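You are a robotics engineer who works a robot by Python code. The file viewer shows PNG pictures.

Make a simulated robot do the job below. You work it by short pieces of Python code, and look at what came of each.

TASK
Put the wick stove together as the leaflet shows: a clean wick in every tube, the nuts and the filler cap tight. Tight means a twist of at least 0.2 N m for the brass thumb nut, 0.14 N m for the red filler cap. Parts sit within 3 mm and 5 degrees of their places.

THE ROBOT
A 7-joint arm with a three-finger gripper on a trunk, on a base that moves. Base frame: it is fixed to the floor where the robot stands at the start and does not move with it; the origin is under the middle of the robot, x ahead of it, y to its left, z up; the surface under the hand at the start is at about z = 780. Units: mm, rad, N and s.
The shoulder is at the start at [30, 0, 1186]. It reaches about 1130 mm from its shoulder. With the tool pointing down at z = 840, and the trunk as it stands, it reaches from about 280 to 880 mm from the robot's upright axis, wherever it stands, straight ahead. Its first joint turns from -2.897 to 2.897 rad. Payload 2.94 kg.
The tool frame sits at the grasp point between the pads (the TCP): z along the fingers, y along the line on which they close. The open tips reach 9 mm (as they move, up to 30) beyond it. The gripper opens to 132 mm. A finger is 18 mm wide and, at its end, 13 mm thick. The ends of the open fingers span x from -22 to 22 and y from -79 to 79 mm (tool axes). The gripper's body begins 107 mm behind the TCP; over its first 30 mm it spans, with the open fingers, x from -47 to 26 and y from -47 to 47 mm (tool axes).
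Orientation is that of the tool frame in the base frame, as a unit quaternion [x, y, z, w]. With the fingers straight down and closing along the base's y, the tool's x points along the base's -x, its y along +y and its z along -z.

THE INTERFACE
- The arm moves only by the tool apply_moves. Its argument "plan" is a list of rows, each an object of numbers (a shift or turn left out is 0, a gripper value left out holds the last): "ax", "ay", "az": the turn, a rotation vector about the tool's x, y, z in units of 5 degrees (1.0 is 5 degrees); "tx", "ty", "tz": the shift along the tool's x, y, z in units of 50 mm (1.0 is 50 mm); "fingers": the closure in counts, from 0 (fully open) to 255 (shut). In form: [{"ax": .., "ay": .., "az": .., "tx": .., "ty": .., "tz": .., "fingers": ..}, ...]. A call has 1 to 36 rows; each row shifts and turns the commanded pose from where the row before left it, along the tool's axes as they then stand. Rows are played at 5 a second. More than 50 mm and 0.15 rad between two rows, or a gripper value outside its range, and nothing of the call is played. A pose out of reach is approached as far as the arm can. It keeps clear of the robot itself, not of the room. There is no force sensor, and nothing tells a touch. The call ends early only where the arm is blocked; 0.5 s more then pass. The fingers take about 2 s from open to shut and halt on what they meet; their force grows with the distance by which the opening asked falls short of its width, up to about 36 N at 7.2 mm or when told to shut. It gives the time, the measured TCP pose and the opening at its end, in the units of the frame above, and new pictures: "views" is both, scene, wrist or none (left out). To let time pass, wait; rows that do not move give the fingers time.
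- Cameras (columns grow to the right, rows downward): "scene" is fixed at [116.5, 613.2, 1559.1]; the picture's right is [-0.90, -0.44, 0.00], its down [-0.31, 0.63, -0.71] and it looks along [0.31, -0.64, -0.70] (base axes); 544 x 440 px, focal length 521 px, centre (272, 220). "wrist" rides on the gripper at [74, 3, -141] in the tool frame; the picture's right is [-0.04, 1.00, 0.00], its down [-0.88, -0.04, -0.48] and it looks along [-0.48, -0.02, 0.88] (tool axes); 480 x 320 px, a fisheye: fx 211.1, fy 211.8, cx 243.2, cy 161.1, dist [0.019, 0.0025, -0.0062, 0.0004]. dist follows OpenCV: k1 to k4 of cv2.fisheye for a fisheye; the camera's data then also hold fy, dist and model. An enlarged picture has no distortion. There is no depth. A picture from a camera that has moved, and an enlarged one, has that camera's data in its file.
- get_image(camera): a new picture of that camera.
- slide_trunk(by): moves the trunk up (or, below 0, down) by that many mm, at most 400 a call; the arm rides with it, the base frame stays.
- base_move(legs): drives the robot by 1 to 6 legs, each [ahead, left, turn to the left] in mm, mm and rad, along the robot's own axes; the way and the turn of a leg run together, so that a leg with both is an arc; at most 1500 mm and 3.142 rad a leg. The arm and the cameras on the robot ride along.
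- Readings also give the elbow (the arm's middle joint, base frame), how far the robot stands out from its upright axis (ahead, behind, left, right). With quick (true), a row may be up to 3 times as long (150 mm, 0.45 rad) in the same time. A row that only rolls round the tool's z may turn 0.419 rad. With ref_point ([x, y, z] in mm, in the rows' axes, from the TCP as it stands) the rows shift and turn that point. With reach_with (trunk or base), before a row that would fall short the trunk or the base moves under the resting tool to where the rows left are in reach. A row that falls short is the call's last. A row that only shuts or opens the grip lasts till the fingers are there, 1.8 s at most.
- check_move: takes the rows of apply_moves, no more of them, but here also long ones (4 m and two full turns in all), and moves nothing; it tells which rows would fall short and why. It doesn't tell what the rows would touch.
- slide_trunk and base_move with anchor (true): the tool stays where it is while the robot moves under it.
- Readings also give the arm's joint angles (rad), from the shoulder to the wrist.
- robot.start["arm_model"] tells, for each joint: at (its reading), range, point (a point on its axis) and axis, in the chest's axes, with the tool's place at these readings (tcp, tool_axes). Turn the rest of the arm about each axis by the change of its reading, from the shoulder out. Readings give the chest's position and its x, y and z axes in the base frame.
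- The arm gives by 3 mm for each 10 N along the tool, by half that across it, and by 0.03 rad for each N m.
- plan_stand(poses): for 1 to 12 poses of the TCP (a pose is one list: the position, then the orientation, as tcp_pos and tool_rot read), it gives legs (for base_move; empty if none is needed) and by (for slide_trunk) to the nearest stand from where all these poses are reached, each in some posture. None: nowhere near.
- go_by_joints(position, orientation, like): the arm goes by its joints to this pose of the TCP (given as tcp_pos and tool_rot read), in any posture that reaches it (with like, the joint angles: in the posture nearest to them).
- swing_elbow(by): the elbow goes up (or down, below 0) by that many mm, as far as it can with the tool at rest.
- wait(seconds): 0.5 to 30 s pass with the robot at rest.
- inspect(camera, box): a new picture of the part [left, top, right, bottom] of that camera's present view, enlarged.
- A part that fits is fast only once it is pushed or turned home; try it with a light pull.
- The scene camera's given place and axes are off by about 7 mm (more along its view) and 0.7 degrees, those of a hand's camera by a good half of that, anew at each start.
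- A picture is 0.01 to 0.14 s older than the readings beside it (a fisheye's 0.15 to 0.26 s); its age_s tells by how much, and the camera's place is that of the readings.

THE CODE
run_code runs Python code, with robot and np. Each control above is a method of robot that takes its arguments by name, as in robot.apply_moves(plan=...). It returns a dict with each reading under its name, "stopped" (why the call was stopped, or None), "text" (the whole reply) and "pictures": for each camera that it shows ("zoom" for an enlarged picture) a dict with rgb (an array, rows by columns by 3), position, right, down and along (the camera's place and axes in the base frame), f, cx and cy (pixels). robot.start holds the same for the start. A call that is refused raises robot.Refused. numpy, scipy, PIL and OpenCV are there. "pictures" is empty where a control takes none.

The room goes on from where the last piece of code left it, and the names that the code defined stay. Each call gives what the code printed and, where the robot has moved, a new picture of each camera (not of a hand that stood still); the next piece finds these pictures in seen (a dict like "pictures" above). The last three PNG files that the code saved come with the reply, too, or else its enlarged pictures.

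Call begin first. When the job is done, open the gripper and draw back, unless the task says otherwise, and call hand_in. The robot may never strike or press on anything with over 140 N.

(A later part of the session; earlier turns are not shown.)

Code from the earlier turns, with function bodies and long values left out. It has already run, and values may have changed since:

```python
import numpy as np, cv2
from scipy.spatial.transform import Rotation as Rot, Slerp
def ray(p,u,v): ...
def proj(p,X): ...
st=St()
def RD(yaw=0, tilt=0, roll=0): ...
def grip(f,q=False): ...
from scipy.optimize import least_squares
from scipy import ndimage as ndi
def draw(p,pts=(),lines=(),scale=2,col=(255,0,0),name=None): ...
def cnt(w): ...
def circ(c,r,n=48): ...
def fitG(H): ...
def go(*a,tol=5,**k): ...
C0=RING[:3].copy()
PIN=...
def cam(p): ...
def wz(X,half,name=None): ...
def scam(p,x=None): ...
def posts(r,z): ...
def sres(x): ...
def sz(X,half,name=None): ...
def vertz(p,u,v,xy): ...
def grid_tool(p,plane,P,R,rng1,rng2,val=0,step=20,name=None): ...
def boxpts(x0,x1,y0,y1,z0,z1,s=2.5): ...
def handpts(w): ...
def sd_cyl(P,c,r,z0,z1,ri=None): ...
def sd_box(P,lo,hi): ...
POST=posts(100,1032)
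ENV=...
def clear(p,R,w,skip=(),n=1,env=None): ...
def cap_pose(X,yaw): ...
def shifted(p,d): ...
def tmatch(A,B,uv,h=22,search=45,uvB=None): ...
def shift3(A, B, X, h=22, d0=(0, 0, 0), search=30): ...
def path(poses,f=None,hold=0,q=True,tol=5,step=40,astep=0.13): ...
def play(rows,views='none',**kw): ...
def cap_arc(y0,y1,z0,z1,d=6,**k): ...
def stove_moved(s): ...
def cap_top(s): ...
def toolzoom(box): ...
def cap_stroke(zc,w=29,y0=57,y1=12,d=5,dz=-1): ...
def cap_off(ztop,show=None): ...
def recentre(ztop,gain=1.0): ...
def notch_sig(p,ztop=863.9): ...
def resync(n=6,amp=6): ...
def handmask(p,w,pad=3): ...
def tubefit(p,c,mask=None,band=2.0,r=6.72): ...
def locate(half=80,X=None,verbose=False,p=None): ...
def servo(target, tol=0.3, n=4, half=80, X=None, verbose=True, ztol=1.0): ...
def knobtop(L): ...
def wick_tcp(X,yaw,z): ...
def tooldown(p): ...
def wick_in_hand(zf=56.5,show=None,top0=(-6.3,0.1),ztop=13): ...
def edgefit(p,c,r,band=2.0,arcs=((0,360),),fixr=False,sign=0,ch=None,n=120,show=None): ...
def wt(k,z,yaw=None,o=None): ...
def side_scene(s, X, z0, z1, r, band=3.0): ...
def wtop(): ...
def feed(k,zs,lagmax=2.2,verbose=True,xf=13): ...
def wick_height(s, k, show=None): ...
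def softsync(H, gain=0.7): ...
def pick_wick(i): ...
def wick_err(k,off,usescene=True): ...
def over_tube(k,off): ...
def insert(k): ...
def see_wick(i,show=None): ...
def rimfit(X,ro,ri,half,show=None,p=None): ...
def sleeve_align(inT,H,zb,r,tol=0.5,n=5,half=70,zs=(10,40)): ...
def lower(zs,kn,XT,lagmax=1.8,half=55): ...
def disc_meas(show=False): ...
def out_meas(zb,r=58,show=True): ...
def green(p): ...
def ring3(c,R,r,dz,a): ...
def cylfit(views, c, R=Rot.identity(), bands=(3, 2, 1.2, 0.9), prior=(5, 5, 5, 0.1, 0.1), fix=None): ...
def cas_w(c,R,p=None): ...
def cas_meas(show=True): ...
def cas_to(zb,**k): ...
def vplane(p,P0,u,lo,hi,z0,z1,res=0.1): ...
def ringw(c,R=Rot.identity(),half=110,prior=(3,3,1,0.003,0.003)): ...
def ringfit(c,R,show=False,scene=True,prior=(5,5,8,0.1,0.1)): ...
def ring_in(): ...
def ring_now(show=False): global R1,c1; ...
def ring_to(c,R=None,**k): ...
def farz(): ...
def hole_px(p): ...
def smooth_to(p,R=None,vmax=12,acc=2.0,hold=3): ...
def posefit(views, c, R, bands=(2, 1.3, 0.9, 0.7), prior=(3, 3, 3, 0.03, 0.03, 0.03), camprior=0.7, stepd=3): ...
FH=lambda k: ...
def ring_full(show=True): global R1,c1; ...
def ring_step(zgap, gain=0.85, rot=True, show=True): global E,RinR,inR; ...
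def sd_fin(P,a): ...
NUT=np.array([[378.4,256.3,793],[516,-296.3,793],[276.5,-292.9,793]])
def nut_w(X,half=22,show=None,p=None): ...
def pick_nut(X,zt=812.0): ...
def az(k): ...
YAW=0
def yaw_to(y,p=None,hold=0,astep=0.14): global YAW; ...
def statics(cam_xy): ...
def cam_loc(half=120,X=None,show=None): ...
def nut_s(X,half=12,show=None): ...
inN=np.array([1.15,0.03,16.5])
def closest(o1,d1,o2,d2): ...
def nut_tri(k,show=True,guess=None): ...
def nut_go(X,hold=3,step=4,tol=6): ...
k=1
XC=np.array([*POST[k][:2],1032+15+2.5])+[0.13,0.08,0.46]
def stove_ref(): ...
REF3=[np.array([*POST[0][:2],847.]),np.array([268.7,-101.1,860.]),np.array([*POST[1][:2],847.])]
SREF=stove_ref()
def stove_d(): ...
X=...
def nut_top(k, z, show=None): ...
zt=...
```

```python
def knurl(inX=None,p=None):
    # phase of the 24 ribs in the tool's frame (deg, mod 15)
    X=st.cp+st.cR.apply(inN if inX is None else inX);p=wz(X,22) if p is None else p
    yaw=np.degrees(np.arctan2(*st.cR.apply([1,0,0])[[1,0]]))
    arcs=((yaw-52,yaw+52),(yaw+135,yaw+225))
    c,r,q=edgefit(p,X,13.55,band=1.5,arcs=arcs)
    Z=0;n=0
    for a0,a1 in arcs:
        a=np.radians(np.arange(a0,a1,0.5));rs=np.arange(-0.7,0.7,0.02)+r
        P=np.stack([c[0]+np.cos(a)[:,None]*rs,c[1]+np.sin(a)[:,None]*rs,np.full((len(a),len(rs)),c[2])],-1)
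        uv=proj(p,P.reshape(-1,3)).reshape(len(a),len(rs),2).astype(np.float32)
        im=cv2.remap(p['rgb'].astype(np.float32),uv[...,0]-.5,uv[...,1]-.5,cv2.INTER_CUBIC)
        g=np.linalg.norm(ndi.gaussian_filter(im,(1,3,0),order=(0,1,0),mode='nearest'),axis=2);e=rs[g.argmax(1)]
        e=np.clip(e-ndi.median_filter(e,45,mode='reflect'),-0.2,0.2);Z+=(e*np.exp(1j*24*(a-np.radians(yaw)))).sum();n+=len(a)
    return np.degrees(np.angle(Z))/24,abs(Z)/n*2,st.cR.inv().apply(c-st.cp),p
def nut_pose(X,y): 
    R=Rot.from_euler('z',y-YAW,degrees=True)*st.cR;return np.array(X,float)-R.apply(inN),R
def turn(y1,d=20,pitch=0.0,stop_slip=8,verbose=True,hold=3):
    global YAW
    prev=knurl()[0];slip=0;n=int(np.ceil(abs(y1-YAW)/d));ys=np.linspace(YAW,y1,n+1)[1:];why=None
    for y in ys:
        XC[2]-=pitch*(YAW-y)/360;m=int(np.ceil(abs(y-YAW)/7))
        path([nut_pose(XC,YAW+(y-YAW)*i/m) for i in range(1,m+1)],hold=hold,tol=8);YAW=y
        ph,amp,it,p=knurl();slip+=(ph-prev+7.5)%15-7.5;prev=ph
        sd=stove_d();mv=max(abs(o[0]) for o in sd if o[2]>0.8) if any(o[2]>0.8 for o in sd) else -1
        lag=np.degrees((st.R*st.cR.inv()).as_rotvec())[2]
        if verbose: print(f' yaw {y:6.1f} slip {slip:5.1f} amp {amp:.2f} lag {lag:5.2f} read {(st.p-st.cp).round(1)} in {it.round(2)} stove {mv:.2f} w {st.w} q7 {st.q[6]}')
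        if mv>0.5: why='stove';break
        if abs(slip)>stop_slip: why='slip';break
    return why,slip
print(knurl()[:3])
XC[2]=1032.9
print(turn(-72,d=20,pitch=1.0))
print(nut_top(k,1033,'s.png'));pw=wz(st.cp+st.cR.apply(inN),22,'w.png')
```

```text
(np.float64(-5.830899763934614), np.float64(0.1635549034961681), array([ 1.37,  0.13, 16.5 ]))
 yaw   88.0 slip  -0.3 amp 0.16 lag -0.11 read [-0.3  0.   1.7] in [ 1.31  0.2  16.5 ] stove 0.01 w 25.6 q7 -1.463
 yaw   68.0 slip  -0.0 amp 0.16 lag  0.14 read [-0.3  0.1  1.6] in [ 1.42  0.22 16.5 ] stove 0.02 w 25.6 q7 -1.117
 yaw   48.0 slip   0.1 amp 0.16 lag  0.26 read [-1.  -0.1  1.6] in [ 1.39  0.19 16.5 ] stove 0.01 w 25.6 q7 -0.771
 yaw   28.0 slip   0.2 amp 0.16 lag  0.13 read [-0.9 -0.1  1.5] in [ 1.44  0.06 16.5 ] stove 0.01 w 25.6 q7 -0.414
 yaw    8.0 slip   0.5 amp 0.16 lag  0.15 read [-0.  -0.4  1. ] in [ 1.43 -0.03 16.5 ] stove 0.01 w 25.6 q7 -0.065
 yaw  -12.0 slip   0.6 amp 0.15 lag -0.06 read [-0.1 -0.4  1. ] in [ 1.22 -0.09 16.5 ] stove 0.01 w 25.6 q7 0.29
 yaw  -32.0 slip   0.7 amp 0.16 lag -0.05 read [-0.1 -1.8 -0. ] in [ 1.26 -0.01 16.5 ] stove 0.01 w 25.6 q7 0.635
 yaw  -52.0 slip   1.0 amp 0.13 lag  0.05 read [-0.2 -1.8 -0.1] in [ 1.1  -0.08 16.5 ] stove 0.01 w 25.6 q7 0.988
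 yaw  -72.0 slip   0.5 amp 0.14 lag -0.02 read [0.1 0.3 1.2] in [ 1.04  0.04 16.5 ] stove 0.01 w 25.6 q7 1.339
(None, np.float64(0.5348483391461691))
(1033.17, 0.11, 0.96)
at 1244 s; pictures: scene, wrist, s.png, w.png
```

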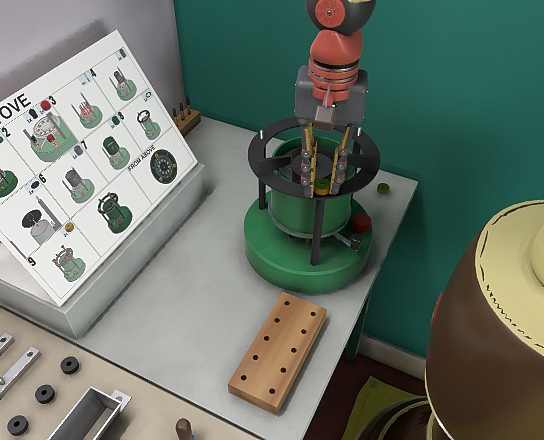

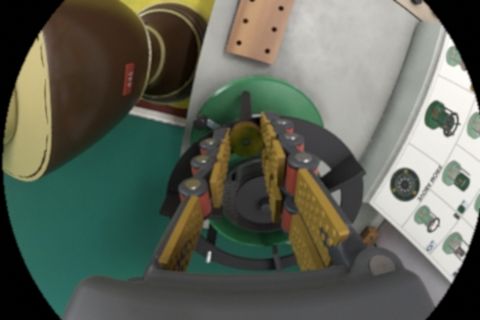

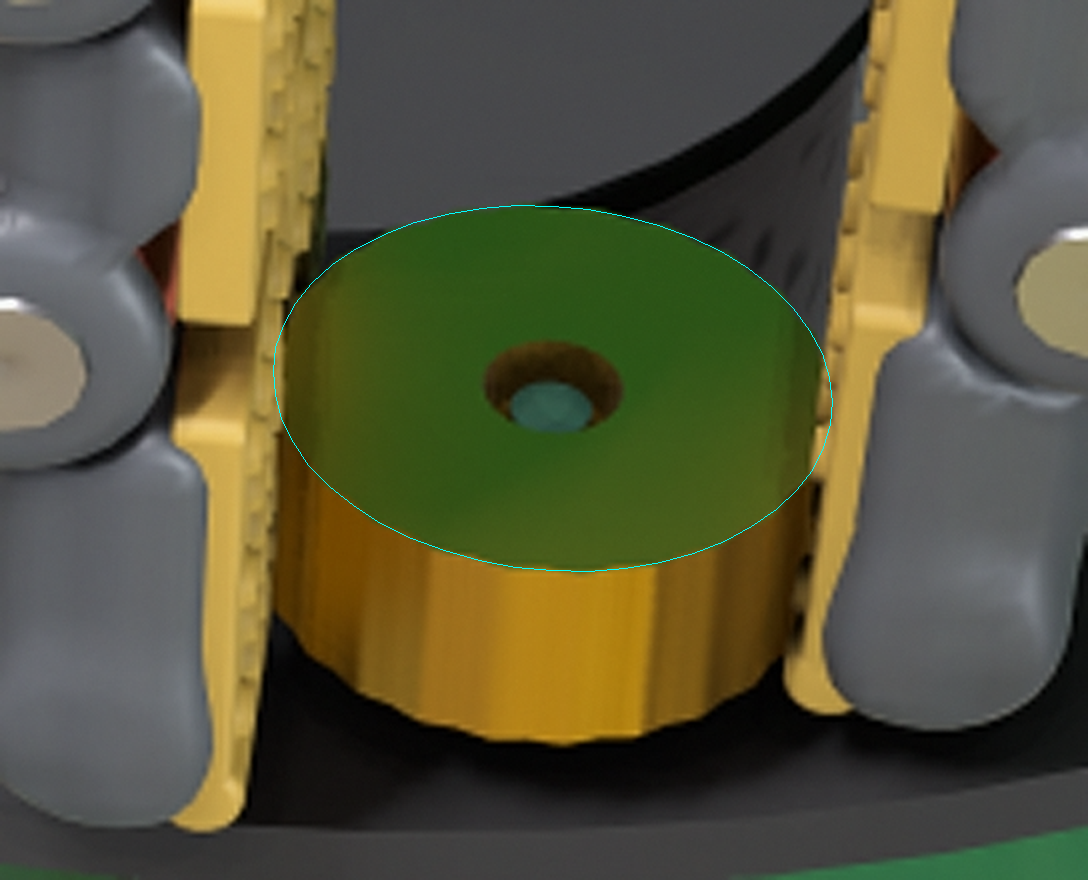

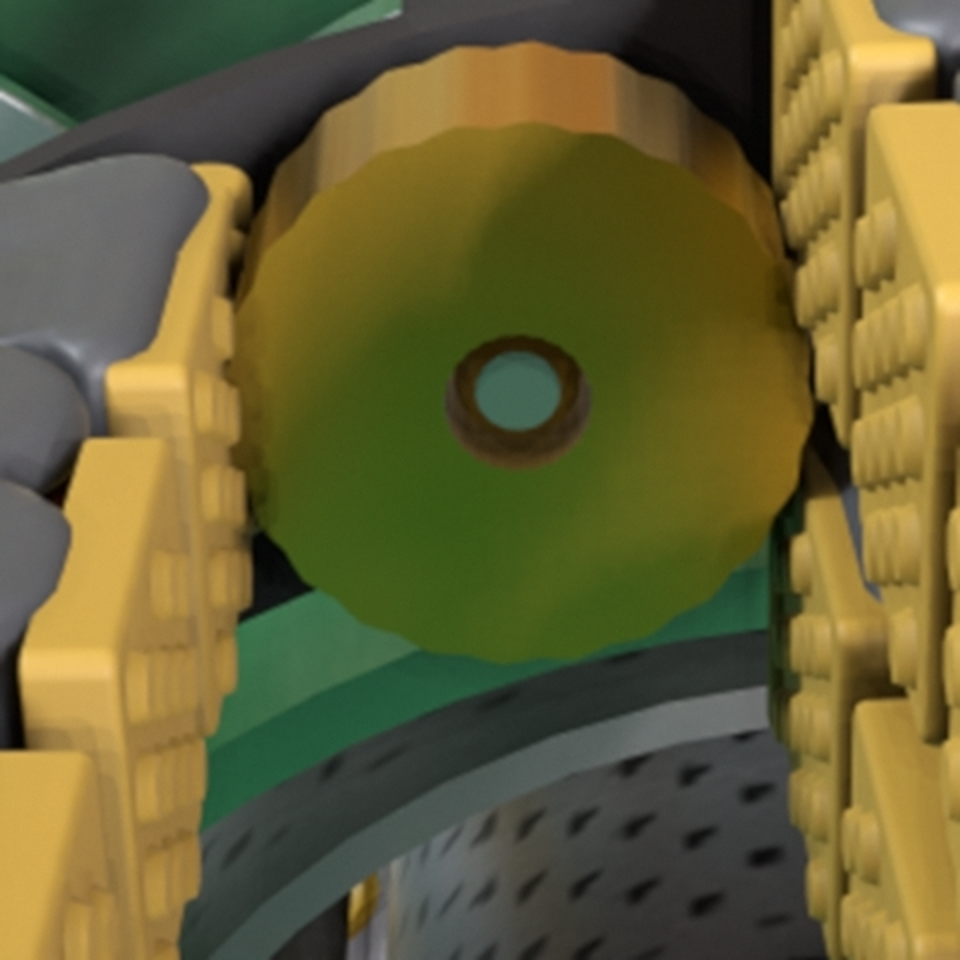

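```python
def spin(y1,X=None,hold=2):
    global YAW
    X=XC if X is None else X;m=int(np.ceil(abs(y1-YAW)/7.5))
    if m: path([nut_pose(X,YAW+(y1-YAW)*i/m) for i in range(1,m+1)],hold=hold,tol=8)
    YAW=y1
def regrip(k,zt,y0=150,w=20):
    global inN
    XC[2]=zt+0.6;nut_go(XC,hold=0);grip(cnt(35),q=True)
    inN=np.array([0,0.1,17.3]);nut_go(XC,hold=0)
    a=az(k)
    if YAW>a: pass
    spin(a,hold=3);o=nut_top(k,zt);zt=o[0] if o[2]>0.5 else zt
    XC[2]=zt+0.6;spin(y0,hold=3)
    # centre on the nut as the hand camera sees it
    ph,amp,it,p=knurl();e=st.cR.apply((it-inN)*[1,1,0])
    if np.linalg.norm(e)>0.5: XC[:2]+=0.6*e[:2];nut_go(XC)
    grip(cnt(w),q=True);play([{'tx':0}]*2)
    print('regrip: top',o,'seen',it.round(2),'then',knurl()[2].round(2),'XC',(XC-POST[k]).round(2),'w',st.w)
    return zt
print(turn(-150,d=20,pitch=1.0))
zt=regrip(k,1033.0)
XC[2]-=0.6
print(turn(-150,d=25,pitch=1.0))
pw=wz(st.cp+st.cR.apply(inN),22,'w.png')
```

```text
yaw  -91.5 slip   0.3 amp 0.16 lag -0.20 read [-0.   0.1  1.1] in [ 1.05  0.14 16.5 ] stove 0.01 w 25.6 q7 1.676
 yaw -111.0 slip   0.2 amp 0.16 lag -0.35 read [-0.3 -0.4  1.5] in [ 1.12  0.16 16.5 ] stove 0.01 w 25.6 q7 2.011
 yaw -130.5 slip   0.7 amp 0.15 lag  0.19 read [-0.3 -0.4  1.5] in [ 1.05  0.14 16.5 ] stove 0.01 w 25.6 q7 2.346
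 yaw -150.0 slip   0.6 amp 0.16 lag  0.02 read [-1.6 -1.5  1.3] in [ 1.01  0.1  16.5 ] stove 0.01 w 25.6 q7 2.683
(None, np.float64(0.5694842103925941))
regrip: top (1032.97, 0.14, 0.93) seen [ 0.08  0.8  17.3 ] then [ 0.14  0.76 17.3 ] XC [-0.16  0.17  1.57] w 25.5
 yaw  125.0 slip   0.3 amp 0.15 lag -0.03 read [-0.9  1.2  0.7] in [ 0.15  0.67 17.3 ] stove 0.02 w 25.5 q7 -2.108
 yaw  100.0 slip   0.1 amp 0.16 lag -0.34 read [-0.7  1.   0.8] in [ 0.16  0.65 17.3 ] stove 0.02 w 25.5 q7 -1.67
 yaw   75.0 slip   0.5 amp 0.16 lag  0.05 read [-0.1 -0.1  1.1] in [ 0.11  0.71 17.3 ] stove 0.01 w 25.5 q7 -1.244
 yaw   50.0 slip   0.3 amp 0.16 lag -0.10 read [-0.1 -0.3  1.1] in [ 0.17  0.56 17.3 ] stove 0.01 w 25.5 q7 -0.798
 yaw   25.0 slip   0.5 amp 0.16 lag -0.04 read [-0.1 -0.5  1.1] in [ 0.17  0.56 17.3 ] stove 0.01 w 25.5 q7 -0.363
 yaw    0.0 slip   0.7 amp 0.15 lag  0.11 read [-0.4 -0.6  1. ] in [ 0.08  0.47 17.3 ] stove 0.02 w 25.5 q7 0.07
 yaw  -25.0 slip   0.4 amp 0.16 lag -0.29 read [-1.  -0.5 -0.3] in [ 0.1   0.52 17.3 ] stove 0.02 w 25.5 q7 0.508
 yaw  -50.0 slip   0.4 amp 0.14 lag -0.31 read [-1.2 -0.3 -0.3] in [-0.06  0.46 17.3 ] stove 0.02 w 25.5 q7 0.948
 yaw  -75.0 slip   0.7 amp 0.16 lag -0.05 read [-1.3 -0.2 -0.3] in [-0.01  0.39 17.3 ] stove 0.02 w 25.5 q7 1.379
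 yaw -100.0 slip   0.9 amp 0.13 lag  0.02 read [-0.1 -0.6 -1. ] in [-0.3   0.51 17.3 ] stove 0.03 w 25.5 q7 1.822
 yaw -125.0 slip   1.1 amp 0.15 lag -0.08 read [-0.  -0.4 -1.1] in [-0.4   0.58 17.3 ] stove 0.03 w 25.5 q7 2.26
 yaw -150.0 slip   1.1 amp 0.15 lag -0.09 read [ 0.2 -0.3 -1. ] in [-0.42  0.56 17.3 ] stove 0.03 w 25.5 q7 2.697
(None, np.float64(1.107831944759531))
at 1281 s; pictures: scene, wrist, w.png
```

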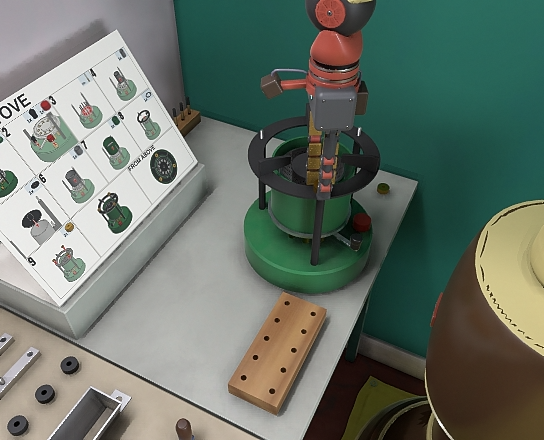

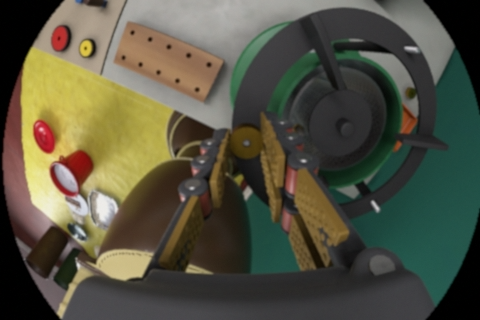

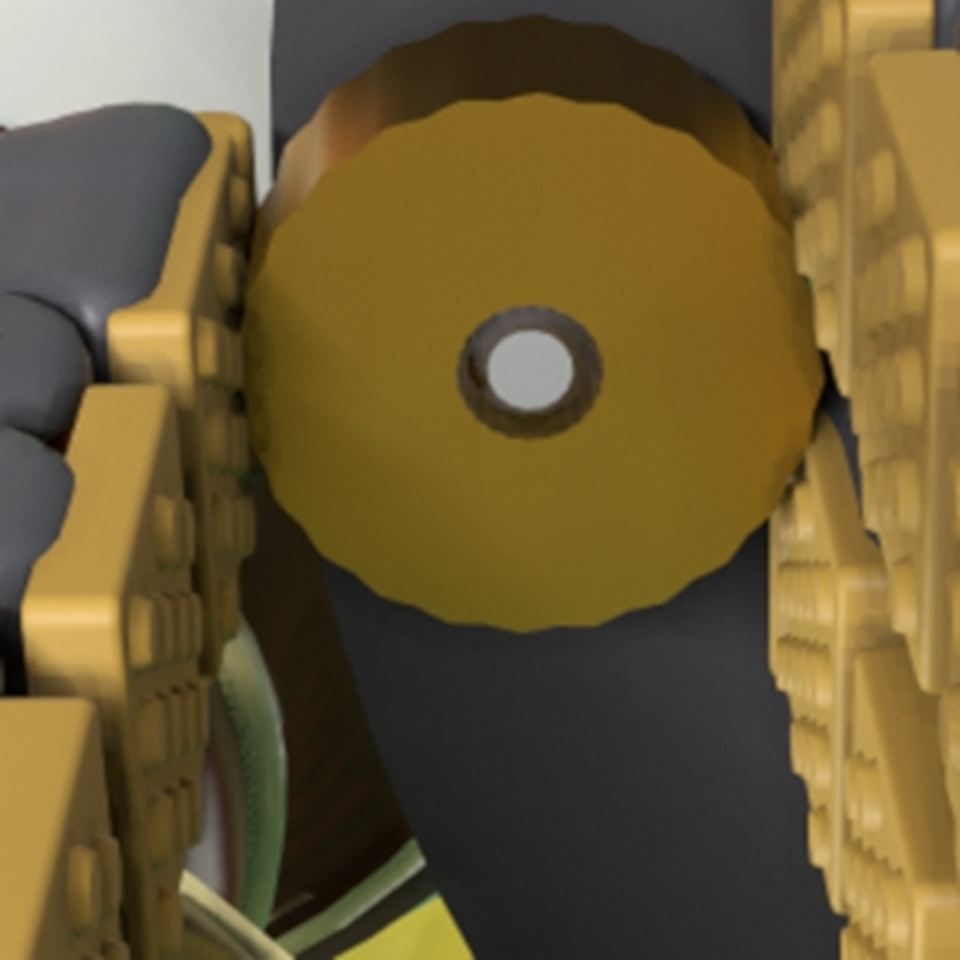

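```python
def regrip(k,zt,y0=150,w=20):
    global inN
    XC[2]=zt+0.4;nut_go(XC,hold=0);grip(cnt(35),q=True)
    inN=np.array([0,0.1,17.3]);XC[:2]=POST[k][:2];nut_go(XC,hold=0)
    spin(az(k),hold=3);o=nut_top(k,zt);zt=o[0] if o[2]>0.5 else zt
    ds=[]
    for j in range(2):
        XC[2]=zt+0.3+(1-j)*2.0;nut_go(XC);dc,inl=cam_loc();ds.append(dc if sum(i[0] for i in inl)>120 else 0*dc)
    dc=np.mean(ds,0);st.cp=st.cp+0.8*dc
    XC[2]=zt+0.3;nut_go(XC,hold=0);spin(y0,hold=3)
    ph,amp,it,p=knurl();e=st.cR.apply((it-inN)*[1,1,0])
    if np.linalg.norm(e)>0.6: XC[:2]+=0.5*e[:2];nut_go(XC)
    grip(cnt(w),q=True);play([{'tx':0}]*2)
    print('regrip: top',o,'dc',dc.round(2),'seen',it.round(2),'then',knurl()[2].round(2),'XC',(XC-POST[k]).round(2),'w',st.w)
    return zt
zt=regrip(k,1032.2)
XC[2]-=0.4
print(turn(-150,d=20,pitch=1.0))
pw=wz(st.cp+st.cR.apply(inN),22,'w.png')
```

```text
regrip: top (1032.15, 0.09, 0.88) dc [ 0.29  0.27 -0.79] seen [-0.75 -0.41 17.3 ] then [-0.27  0.68 17.3 ] XC [-0.2   0.41  0.45] w 25.3
 yaw  130.0 slip   0.0 amp 0.15 lag  0.10 read [-0.1  0.6  0. ] in [-0.28  0.66 17.3 ] stove 0.03 w 25.3 q7 -2.203
 yaw  110.0 slip   0.1 amp 0.15 lag  0.04 read [ 0.   0.6 -0. ] in [-0.23  0.64 17.3 ] stove 0.03 w 25.3 q7 -1.854
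 yaw   90.0 slip   0.3 amp 0.15 lag  0.16 read [0.2 0.4 0. ] in [-0.26  0.65 17.3 ] stove 0.03 w 25.3 q7 -1.504
 yaw   70.0 slip   0.2 amp 0.16 lag  0.21 read [ 0.3  0.2 -0. ] in [-0.27  0.66 17.3 ] stove 0.02 w 25.3 q7 -1.157
 yaw   50.0 slip   0.2 amp 0.16 lag -0.10 read [ 0.7 -0.2 -0.3] in [-0.27  0.65 17.3 ] stove 0.02 w 25.3 q7 -0.806
 yaw   30.0 slip   0.3 amp 0.16 lag  0.27 read [ 0.5 -0.4 -0.3] in [-0.32  0.55 17.3 ] stove 0.02 w 25.3 q7 -0.459
 yaw   10.0 slip   0.2 amp 0.16 lag  0.10 read [ 0.4 -0.6 -0.3] in [-0.38  0.57 17.3 ] stove 0.02 w 25.3 q7 -0.106
 yaw  -10.0 slip   0.4 amp 0.13 lag  0.13 read [ 0.3 -0.7 -0.3] in [-0.37  0.58 17.3 ] stove 0.02 w 25.3 q7 0.243
 yaw  -30.0 slip   0.1 amp 0.16 lag  0.09 read [-0.  -1.4 -1. ] in [-0.35  0.61 17.3 ] stove 0.02 w 25.3 q7 0.597
 yaw  -50.0 slip   0.2 amp 0.16 lag  0.20 read [-0.2 -1.3 -1. ] in [-0.37  0.56 17.3 ] stove 0.02 w 25.3 q7 0.942
 yaw  -70.0 slip   0.0 amp 0.16 lag -0.05 read [-0.4 -1.3 -1. ] in [-0.38  0.55 17.3 ] stove 0.02 w 25.3 q7 1.295
 yaw  -90.0 slip   0.2 amp 0.16 lag -0.00 read [-0.5 -1.2 -1. ] in [-0.37  0.6  17.3 ] stove 0.02 w 25.3 q7 1.641
 yaw -110.0 slip   0.2 amp 0.15 lag  0.05 read [-1.9 -0.8 -1.5] in [-0.37  0.55 17.3 ] stove 0.02 w 25.3 q7 1.986
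 yaw -130.0 slip   0.1 amp 0.15 lag  0.16 read [-1.9 -0.7 -1.5] in [-0.4   0.55 17.3 ] stove 0.02 w 25.3 q7 2.335
 yaw -150.0 slip   0.2 amp 0.16 lag -0.09 read [-0.3 -0.9 -1.3] in [-0.6   0.73 17.3 ] stove 0.02 w 25.3 q7 2.698
(None, np.float64(0.17116251694513807))
at 1317 s; pictures: scene, wrist, w.png
```

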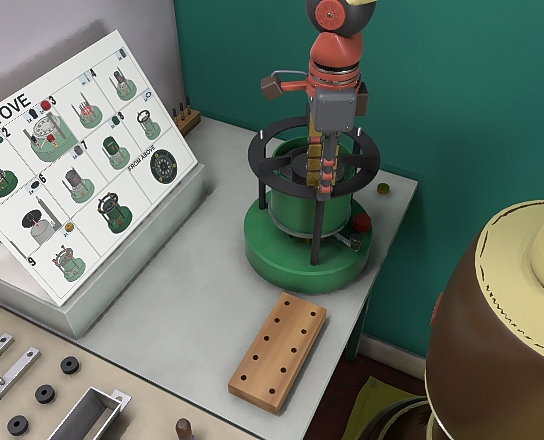

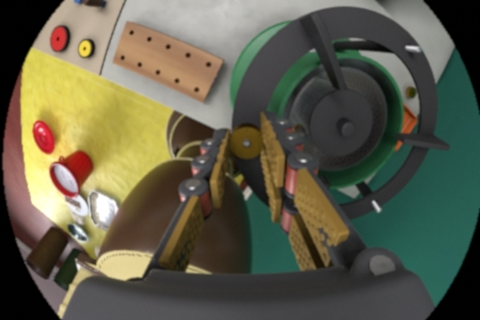

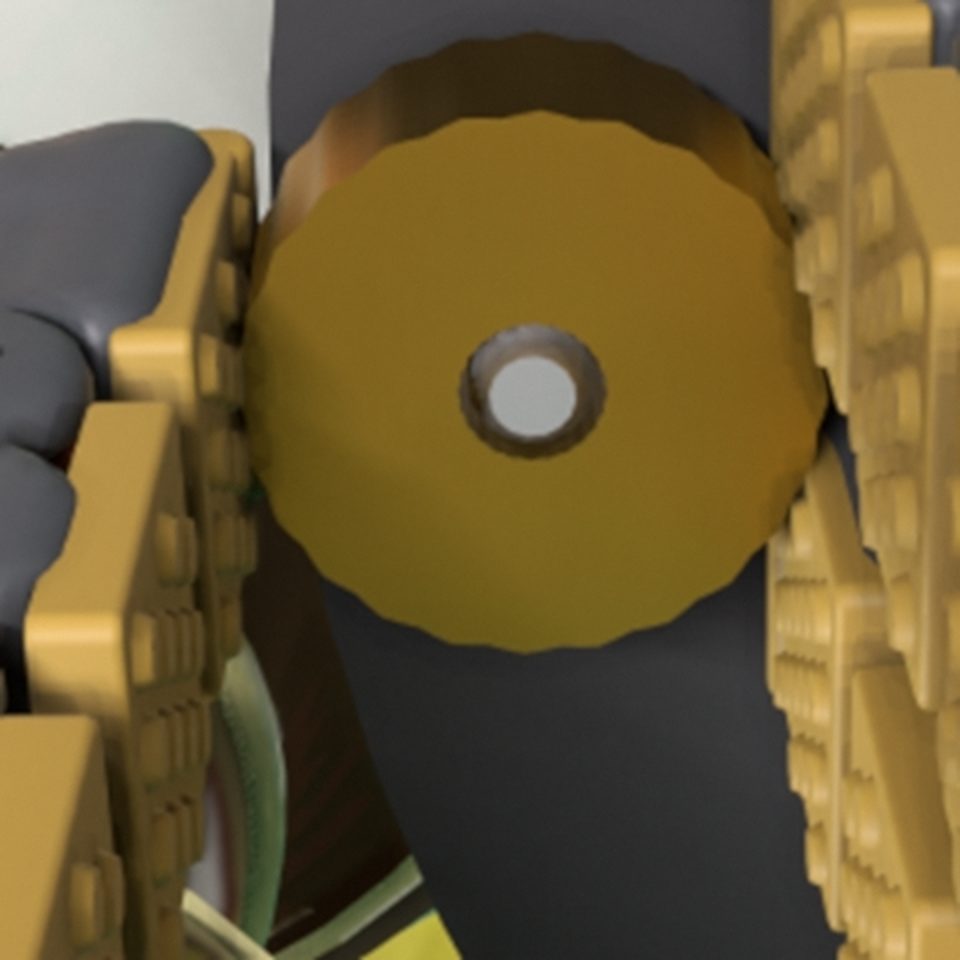

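```python
zt=regrip(k,1031.3,w=14)
XC[2]-=0.5
print(turn(-150,d=20,pitch=1.0))
pw=wz(st.cp+st.cR.apply(inN),22,'w.png')
```

```text
regrip: top (1031.3, 0.11, 0.97) dc [ 0.18  0.2  -1.31] seen [ 0.22  0.03 17.3 ] then [-0.06  0.34 17.3 ] XC [ 0.   0.  -0.4] w 25.6
 yaw  130.0 slip   0.1 amp 0.15 lag  0.20 read [-0.3 -1.1 -0.6] in [-0.09  0.34 17.3 ] stove 0.02 w 25.6 q7 -2.196
 yaw  110.0 slip   0.1 amp 0.16 lag  0.04 read [-0.3 -1.  -0.7] in [-0.12  0.33 17.3 ] stove 0.03 w 25.6 q7 -1.85
 yaw   90.0 slip  -0.1 amp 0.16 lag -0.00 read [-0.2 -1.1 -0.6] in [-0.11  0.3  17.3 ] stove 0.03 w 25.6 q7 -1.504
 yaw   70.0 slip   0.1 amp 0.16 lag  0.05 read [-0.1 -1.1 -0.7] in [ 0.01  0.26 17.3 ] stove 0.03 w 25.6 q7 -1.15
 yaw   50.0 slip   0.2 amp 0.16 lag  0.31 read [ 0.1 -1.1 -0.6] in [ 0.01  0.27 17.3 ] stove 0.02 w 25.6 q7 -0.806
 yaw   30.0 slip  -0.1 amp 0.16 lag  0.02 read [ 0.2 -1.2 -0.6] in [ 0.01  0.23 17.3 ] stove 0.02 w 25.6 q7 -0.454
 yaw   10.0 slip   0.2 amp 0.16 lag  0.10 read [ 0.2 -1.3 -0.6] in [ 0.01  0.19 17.3 ] stove 0.02 w 25.6 q7 -0.108
 yaw  -10.0 slip   0.2 amp 0.16 lag  0.02 read [ 0.3 -1.5 -0.6] in [-0.02  0.17 17.3 ] stove 0.02 w 25.6 q7 0.239
 yaw  -30.0 slip  -0.0 amp 0.15 lag -0.02 read [ 0.2 -1.5 -0.6] in [-0.01  0.19 17.3 ] stove 0.02 w 25.6 q7 0.59
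 yaw  -50.0 slip   0.1 amp 0.15 lag -0.05 read [ 0.  -1.5 -0.5] in [-0.11  0.12 17.3 ] stove 0.02 w 25.6 q7 0.944
 yaw  -70.0 slip   0.1 amp 0.15 lag -0.21 read [-0.1 -1.7 -0.6] in [-0.03  0.13 17.3 ] stove 0.02 w 25.6 q7 1.292
 yaw  -90.0 slip   0.5 amp 0.14 lag  0.32 read [-0.2 -1.7 -0.5] in [-0.11  0.15 17.3 ] stove 0.02 w 25.6 q7 1.634
 yaw -110.0 slip   0.6 amp 0.15 lag  0.21 read [ 0.2 -0.9 -0.8] in [-0.05  0.15 17.3 ] stove 0.02 w 25.6 q7 1.983
 yaw -130.0 slip  -6.2 amp 0.16 lag  0.31 read [-0.5  0.6 -0.2] in [-0.53  0.65 17.3 ] stove 0.03 w 25.6 q7 2.337
 yaw -150.0 slip  -5.5 amp 0.16 lag  0.38 read [ 1.   0.7 -0.9] in [-1.53  0.51 17.3 ] stove 0.03 w 25.6 q7 2.686
(None, np.float64(-5.464649998689688))
at 1353 s; pictures: scene, wrist, w.png
```

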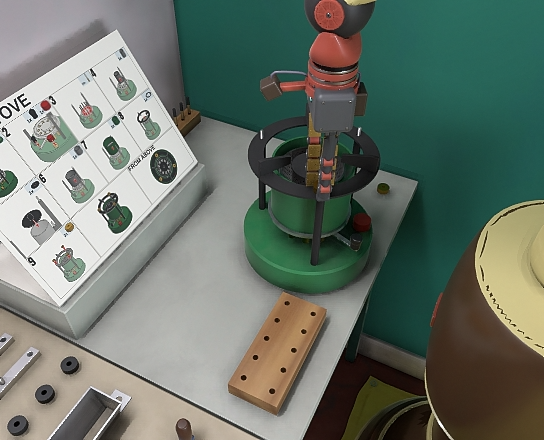

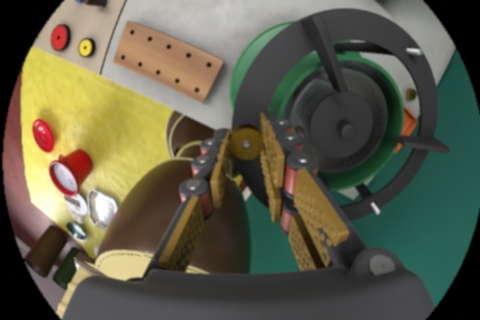

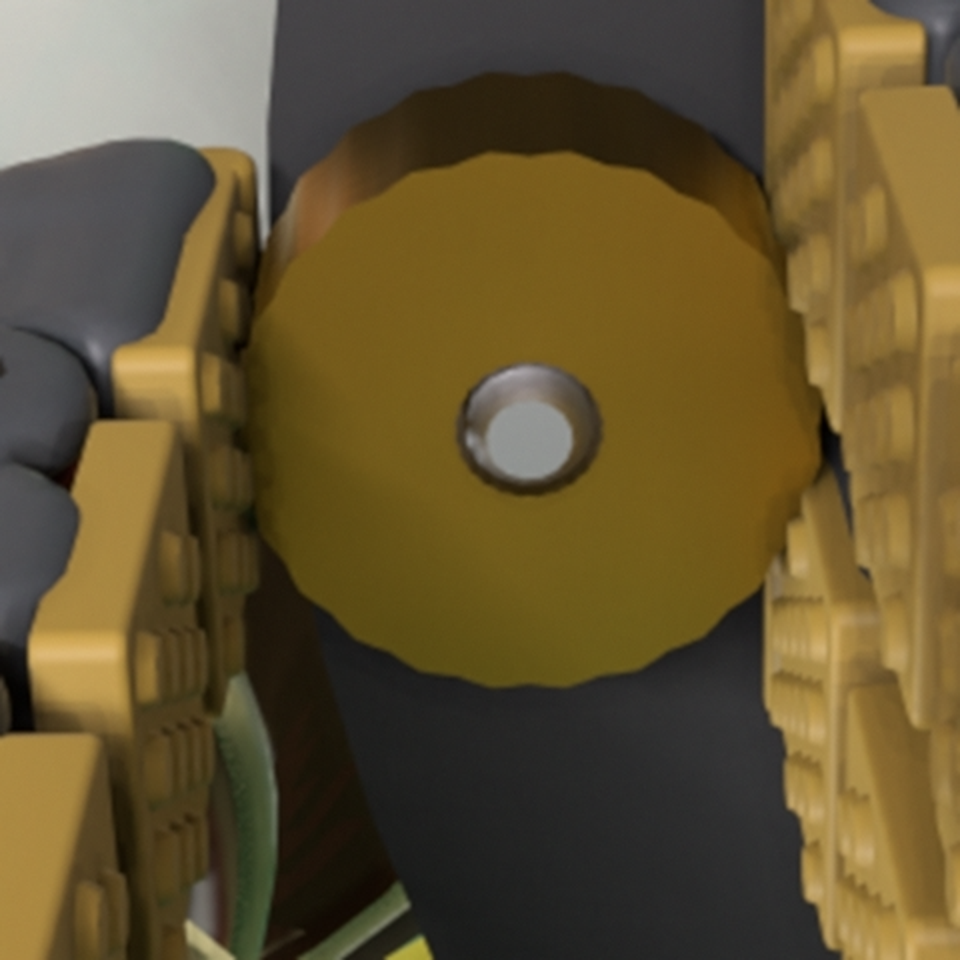

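```python
WB=[115,10,375,270]
def wide():
    p=cam(toolzoom(WB));p['mask']=handmask(p,st.w,10);return p
def twist(A,B):
    # rotation of the hand camera between two pictures, from the still surroundings
    a=cv2.cvtColor(A['rgb'],cv2.COLOR_RGB2GRAY);b=cv2.cvtColor(B['rgb'],cv2.COLOR_RGB2GRAY)
    def nz(g):
        g=np.log(g.astype(np.float32)+12);g=cv2.GaussianBlur(g,(0,0),0.8)-cv2.GaussianBlur(g,(0,0),7);return np.clip(128+g*220,0,255).astype(np.uint8)
    a,b=nz(a),nz(b);m=~(A['mask']|B['mask']);m=ndi.binary_erosion(m,iterations=12)
    P=cv2.goodFeaturesToTrack(a,400,0.03,7,mask=m.astype(np.uint8));Q,ok,_=cv2.calcOpticalFlowPyrLK(a,b,P,None,winSize=(19,19),maxLevel=2,criteria=(3,50,0.001))
    P=P[ok[:,0]>0,0]+.5;Q=Q[ok[:,0]>0,0]+.5;o=A['position'];D=np.array([ray(A,*u)[1] for u in P]);D/=np.linalg.norm(D,axis=1)[:,None]
    dn=D[:,2]<-0.15;P,Q,D=P[dn],Q[dn],D[dn]
    at=lambda z:o+D*((z-o[2])/D[:,2])[:,None]
    X=at(1005);X2=at(790);X3=at(0)
    st_=np.hypot(*(X[:,:2]-C0[:2]).T)<118;tb=(X2[:,0]>235)&(X2[:,1]>-362)
    X=np.where(st_[:,None],X,np.where(tb[:,None],X2,X3))
    f=lambda x:np.r_[(proj(A,Rot.from_rotvec(x[:3]).inv().apply(X-o-x[3:])+o)-Q).ravel(),x[3:]*0.1]
    s=least_squares(f,np.zeros(6),x_scale=[.002]*3+[1]*3,loss='soft_l1',f_scale=0.15);s=least_squares(f,s.x,x_scale=[.002]*3+[1]*3,loss='cauchy',f_scale=0.1)
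    return np.degrees(s.x[:3]).round(3),s.x[3:].round(2),len(P),round(float(np.median(np.abs(s.fun))),3)
def release_torque():
    play([{'tx':0}]*2);A=wide();r0=st.R;k0=knurl()[0]
    grip(cnt(35),q=True);play([{'tx':0}]*3);Bq=wide();tw=twist(A,Bq)
    T=-np.radians(tw[0][2])/0.03
    print('spring back',tw,'reading',np.degrees((st.R*r0.inv()).as_rotvec()).round(2),f'-> {T:.2f} N m; rib phase {k0:.1f} -> {knurl()[0]:.1f}')
    return T
release_torque()
```

```text
spring back (array([-0.06,  0.04, -0.51]), array([ 0.06, -1.53, -0.63]), 118, 0.096) reading [-0.14  0.08 -0.33] -> 0.30 N m; rib phase 6.1 -> 6.0
at 1355 s; pictures: scene, wrist, 3177_zoom.png, 3180_zoom.png, 3182_zoom.png
```

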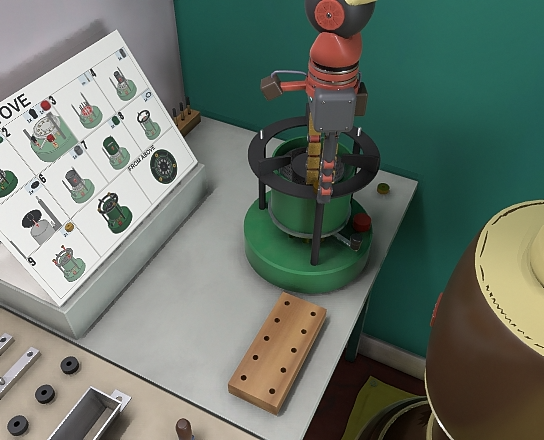

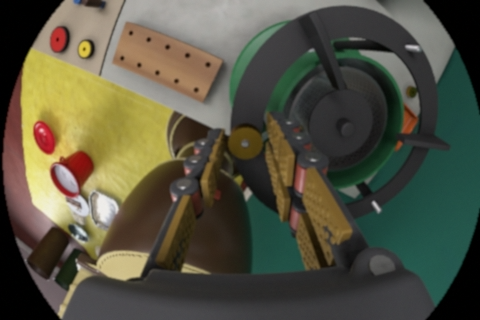

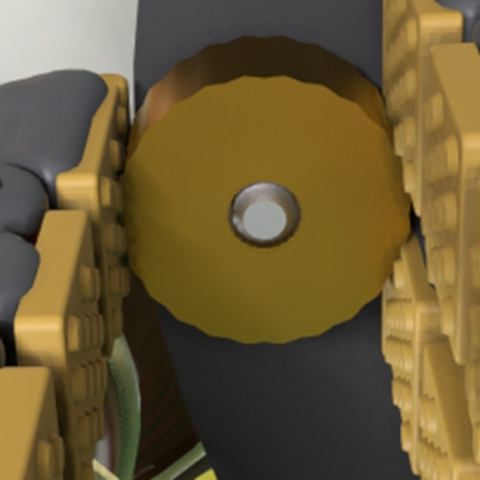

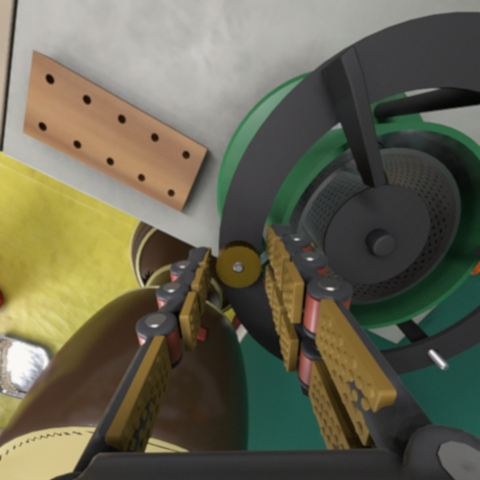

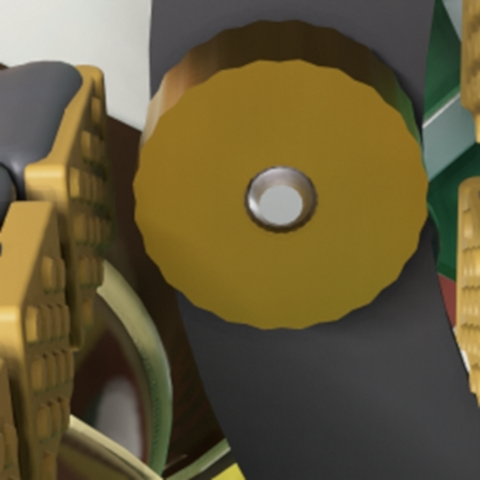

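```python
zt=regrip(k,1030.6,y0=125,w=8)
print(turn(95,d=5,pitch=0,stop_slip=22))
release_torque()
print(nut_top(k,1030.6,'s.png'));pw=wz(st.cp+st.cR.apply(inN),22,'w.png')
```

```text
regrip: top (1030.69, 0.11, 0.99) dc [ 0.25  0.27 -0.66] seen [-0.44  0.24 17.3 ] then [-0.61  0.23 17.3 ] XC [ 0.    0.   -1.01] w 25.5
 yaw  120.0 slip   4.7 amp 0.16 lag  0.51 read [ 0.3  1.1 -1.4] in [-0.06  0.49 17.3 ] stove 0.03 w 25.5 q7 -2.028
 yaw  115.0 slip   9.0 amp 0.16 lag  0.58 read [ 0.4  0.9 -1.3] in [-0.22  0.61 17.3 ] stove 0.03 w 25.5 q7 -1.944
 yaw  110.0 slip  13.8 amp 0.17 lag  0.52 read [ 0.5  0.8 -1.3] in [-0.26  0.55 17.3 ] stove 0.02 w 25.5 q7 -1.855
 yaw  105.0 slip  18.5 amp 0.16 lag  0.53 read [ 0.6  0.7 -1.2] in [-0.31  0.59 17.3 ] stove 0.02 w 25.5 q7 -1.765
 yaw  100.0 slip  23.1 amp 0.16 lag  0.23 read [-0.2 -0.7 -0.2] in [-0.79  0.51 17.3 ] stove 0.02 w 25.5 q7 -1.681
('slip', np.float64(23.130177121468336))
spring back (array([-0.04,  0.11,  0.  ]), array([-0.39, -0.24,  0.06]), 151, 0.085) reading [ 0.07  0.09 -0.  ] -> -0.00 N m; rib phase -5.8 -> -5.9
(1030.68, 0.13, 0.97)
at 1375 s; pictures: scene, wrist, s.png, w.png
```

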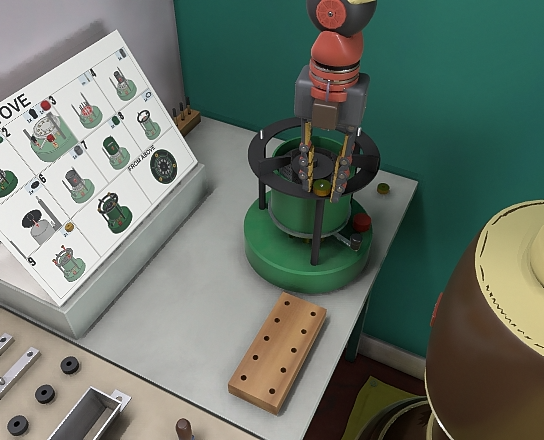

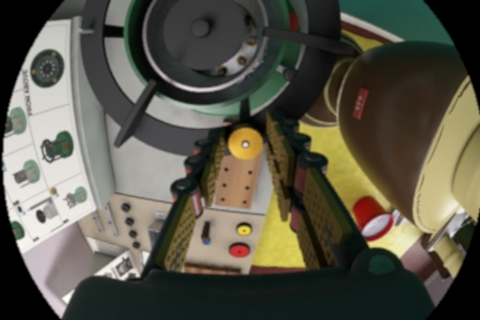

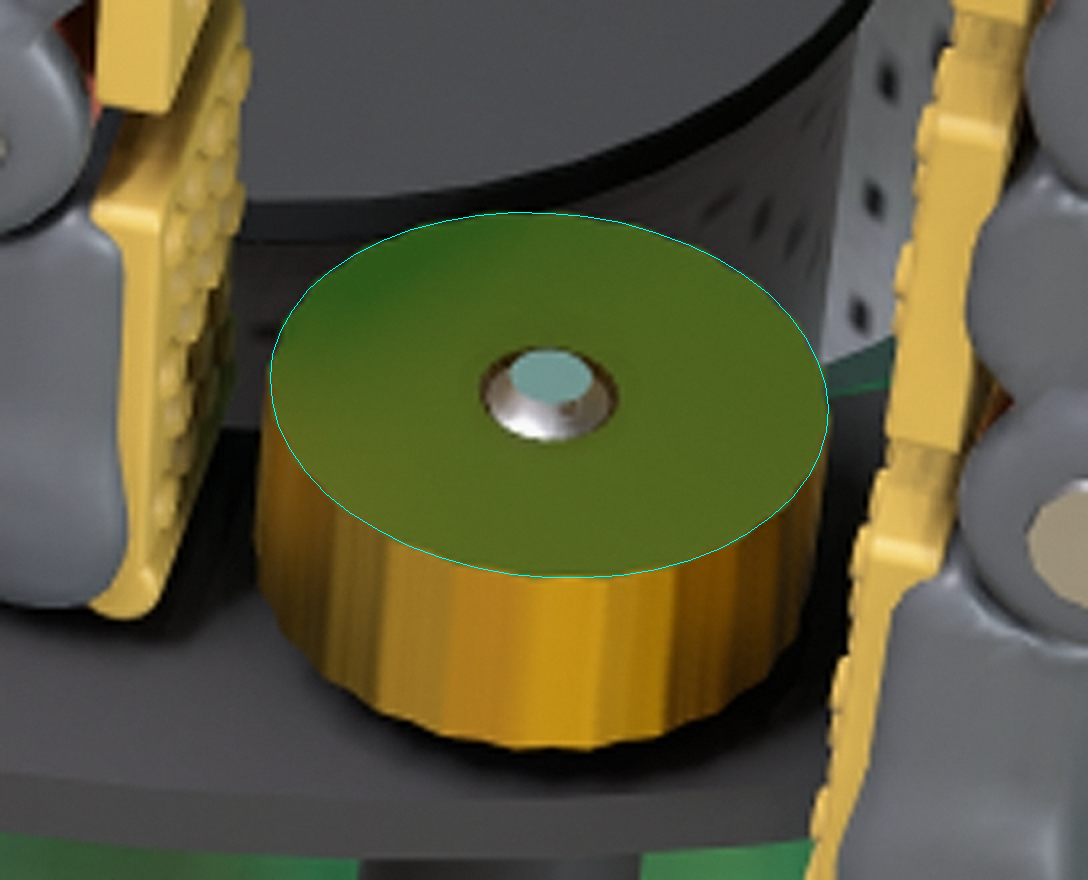

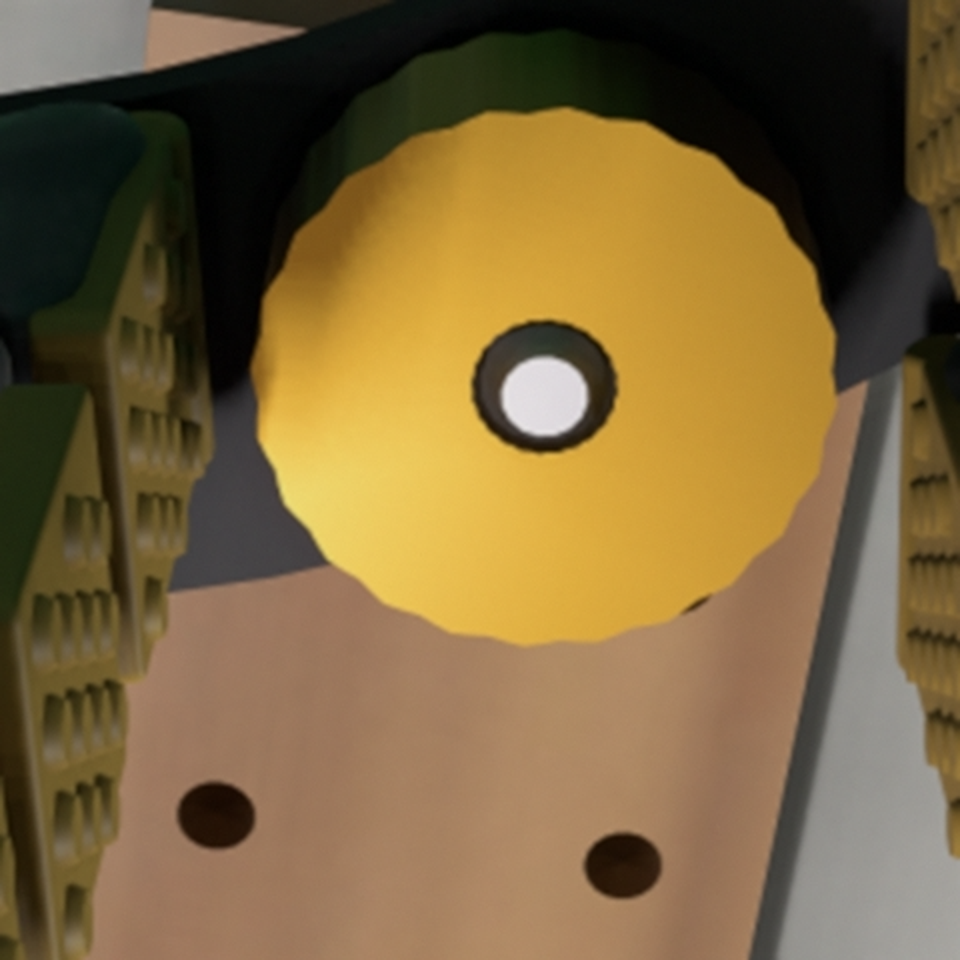

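```python
ENV['nuts']=lambda P:np.min([sd_cyl(P,POST[j],14,1016,1032) for j in range(3)],0)
go([st.cp[0],st.cp[1],1125],step=15,q=True)
yaw_to(0,[420,-200,1130])
go([NUT[1][0],NUT[1][1]+10,1125],RD(0),step=35,f=cnt(38),q=True)
print(min(clear(np.array([NUT[1][0],NUT[1][1],z]),RD(0),38,skip=('table',)) for z in range(812,1125,10)))
go([NUT[1][0],NUT[1][1]+10,900],step=30,q=True)
resync(amp=5)
go([NUT[1][0],NUT[1][1],850],step=20,hold=3)
o=nut_w([*NUT[1][:2],795.0],half=30,show='w.png');print(o)
```

```text
(8.7, 'pair', 'tray')
resync [-1.12 -1.9  -0.65] [-0.02  0.08  0.11]
t=1390.2 p=[ 516.6 -296.4  850.7] err=[ 0.6 -0.1  0.7] rerr=[0.   0.11 0.11] w=37.7 q=[ 0.46  0.68  0.5   1.25  0.    0.71 -0.46] stop=None
(array([ 516.37, -294.8 ,  795.  ]), 4.19, 0.31, array([ 515.08, -295.74,  795.  ]), 13.5, 0.38)
at 1390 s; pictures: scene, wrist, w.png
```

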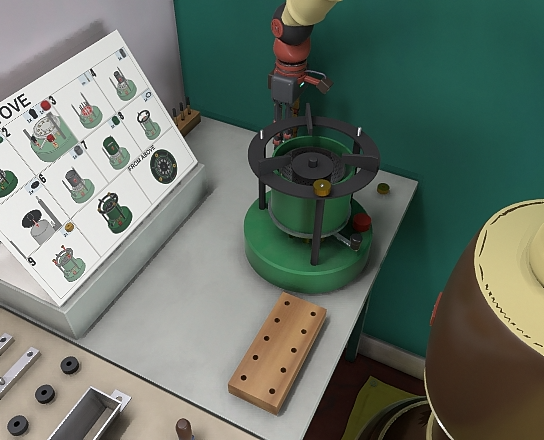

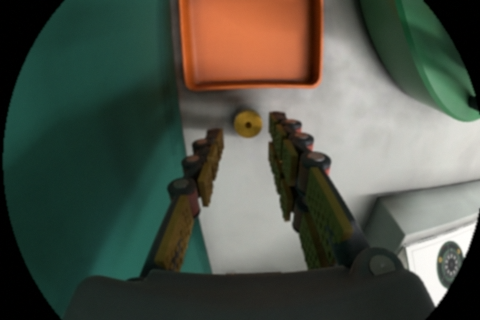

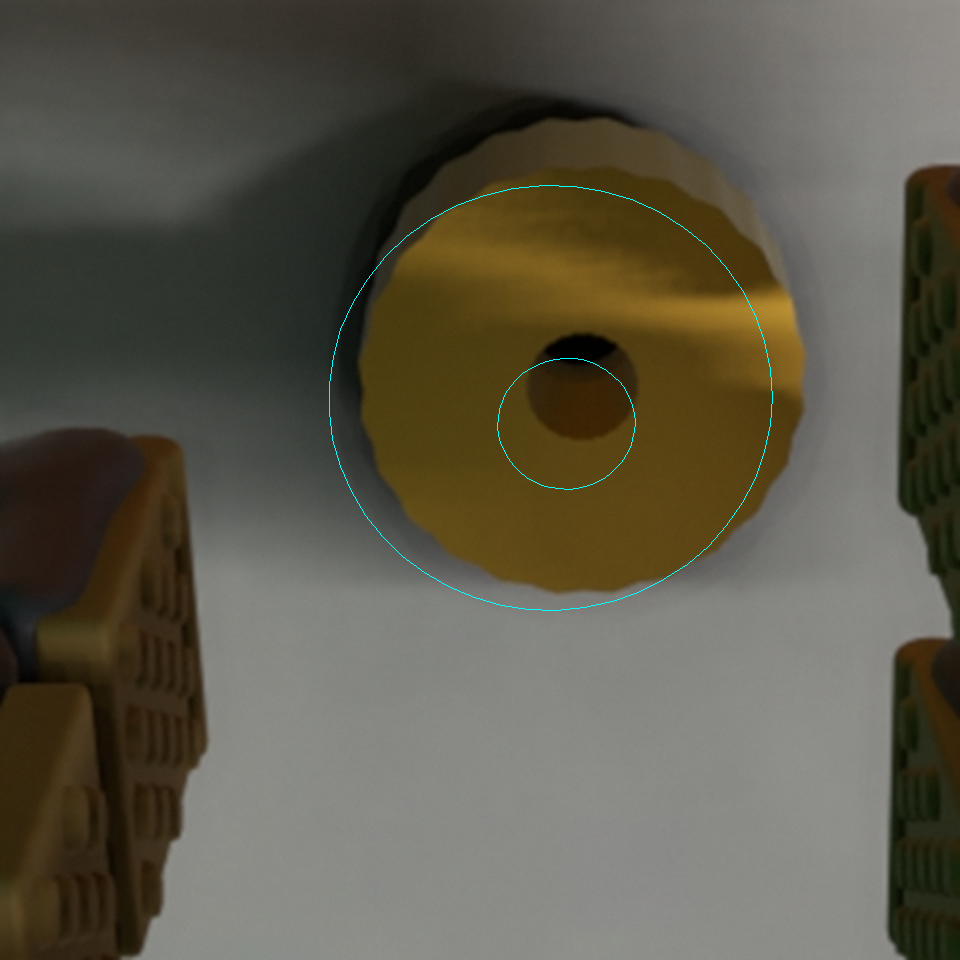

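```python
def nut_find(X,half=26,rng=5,show=None):
    X=np.array(X,float);p=wz(X,half);res=0.1
    us=np.arange(-22,22,res);P=np.stack([*np.meshgrid(X[0]+us,X[1]+us,indexing='ij'),np.full((len(us),)*2,X[2])],-1)
    uv=proj(p,P.reshape(-1,3)).reshape(len(us),len(us),2).astype(np.float32)
    im=np.log(cv2.remap(p['rgb'].astype(np.float32),uv[...,0]-.5,uv[...,1]-.5,cv2.INTER_LINEAR)+15)
    G=np.sqrt(sum(ndi.gaussian_gradient_magnitude(im[...,c],2)**2 for c in range(3)));G=np.minimum(G,np.percentile(G,93))
    n=150;yy,xx=np.mgrid[-n:n+1,-n:n+1]*res;rr=np.hypot(xx,yy);T=np.exp(-((rr-13.55)/0.25)**2)+2*np.exp(-((rr-3.38)/0.25)**2)
    S=cv2.filter2D(G.astype(np.float32),-1,T.astype(np.float32));ok=np.abs(us)<=rng;S=S*ok[:,None]*ok[None,:];i,j=np.unravel_index(S.argmax(),S.shape)
    c=P[i,j];yaw=np.degrees(np.arctan2(*st.cR.apply([1,0,0])[[1,0]]))
    c,r,q=edgefit(p,c,13.55,band=0.9,arcs=((yaw-50,yaw+50),(yaw+130,yaw+230)))
    if show: draw(p,lines=[circ(c,r),circ(c,3.38)],name=show)
    return c,r,q
def pick_nut(X,zt=812.3):
    X=np.array([X[0],X[1],795.0]);X,r,q=nut_find(X);print(X,r,q)
    go([X[0],X[1],829],step=10,f=cnt(38),hold=3,q=True)
    X,r,q=nut_find(X);print(X,r,q)
    go([X[0],X[1]-0.2,zt],step=5,hold=3,q=True)
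    X,r,q=nut_find(X);print(X,r,q,'off',X-st.cp)
    if np.hypot(*(X-st.cp-[0,0.2,0])[:2])>0.8: go([X[0],X[1]-0.2,zt],hold=2,q=True)
    grip(cnt(31),q=True);grip(cnt(20),q=True);play([{'tx':0}]*2)
    go(st.cp+[0,0,30],step=8,hold=3)
    X,r,q=nut_find(st.cp+[0,0.2,795-zt],show='w.png');inN=st.cR.inv().apply(X-st.cp);print(X,r,q,'in tool',inN)
    return inN
inN=pick_nut([514.5,-294])
```

```text
[ 514.   -293.81  795.  ] 13.43 1.0
[ 515.04 -293.26  795.  ] 13.52 1.0
[ 514.79 -293.33  795.  ] 13.51 1.0 off [ -0.25   0.13 -17.3 ]
t=1396.9 p=[ 514.5 -293.1  842.6] err=[-0.54  0.36  0.3 ] rerr=[-0.23  0.    0.11] w=26.1 q=[ 0.46  0.68  0.51  1.25 -0.01  0.69 -0.45] stop=None
[ 514.43 -292.93  825.  ] 13.51 1.0 in tool [ 0.6   0.52 17.3 ]
at 1397 s; pictures: scene, wrist, w.png
```

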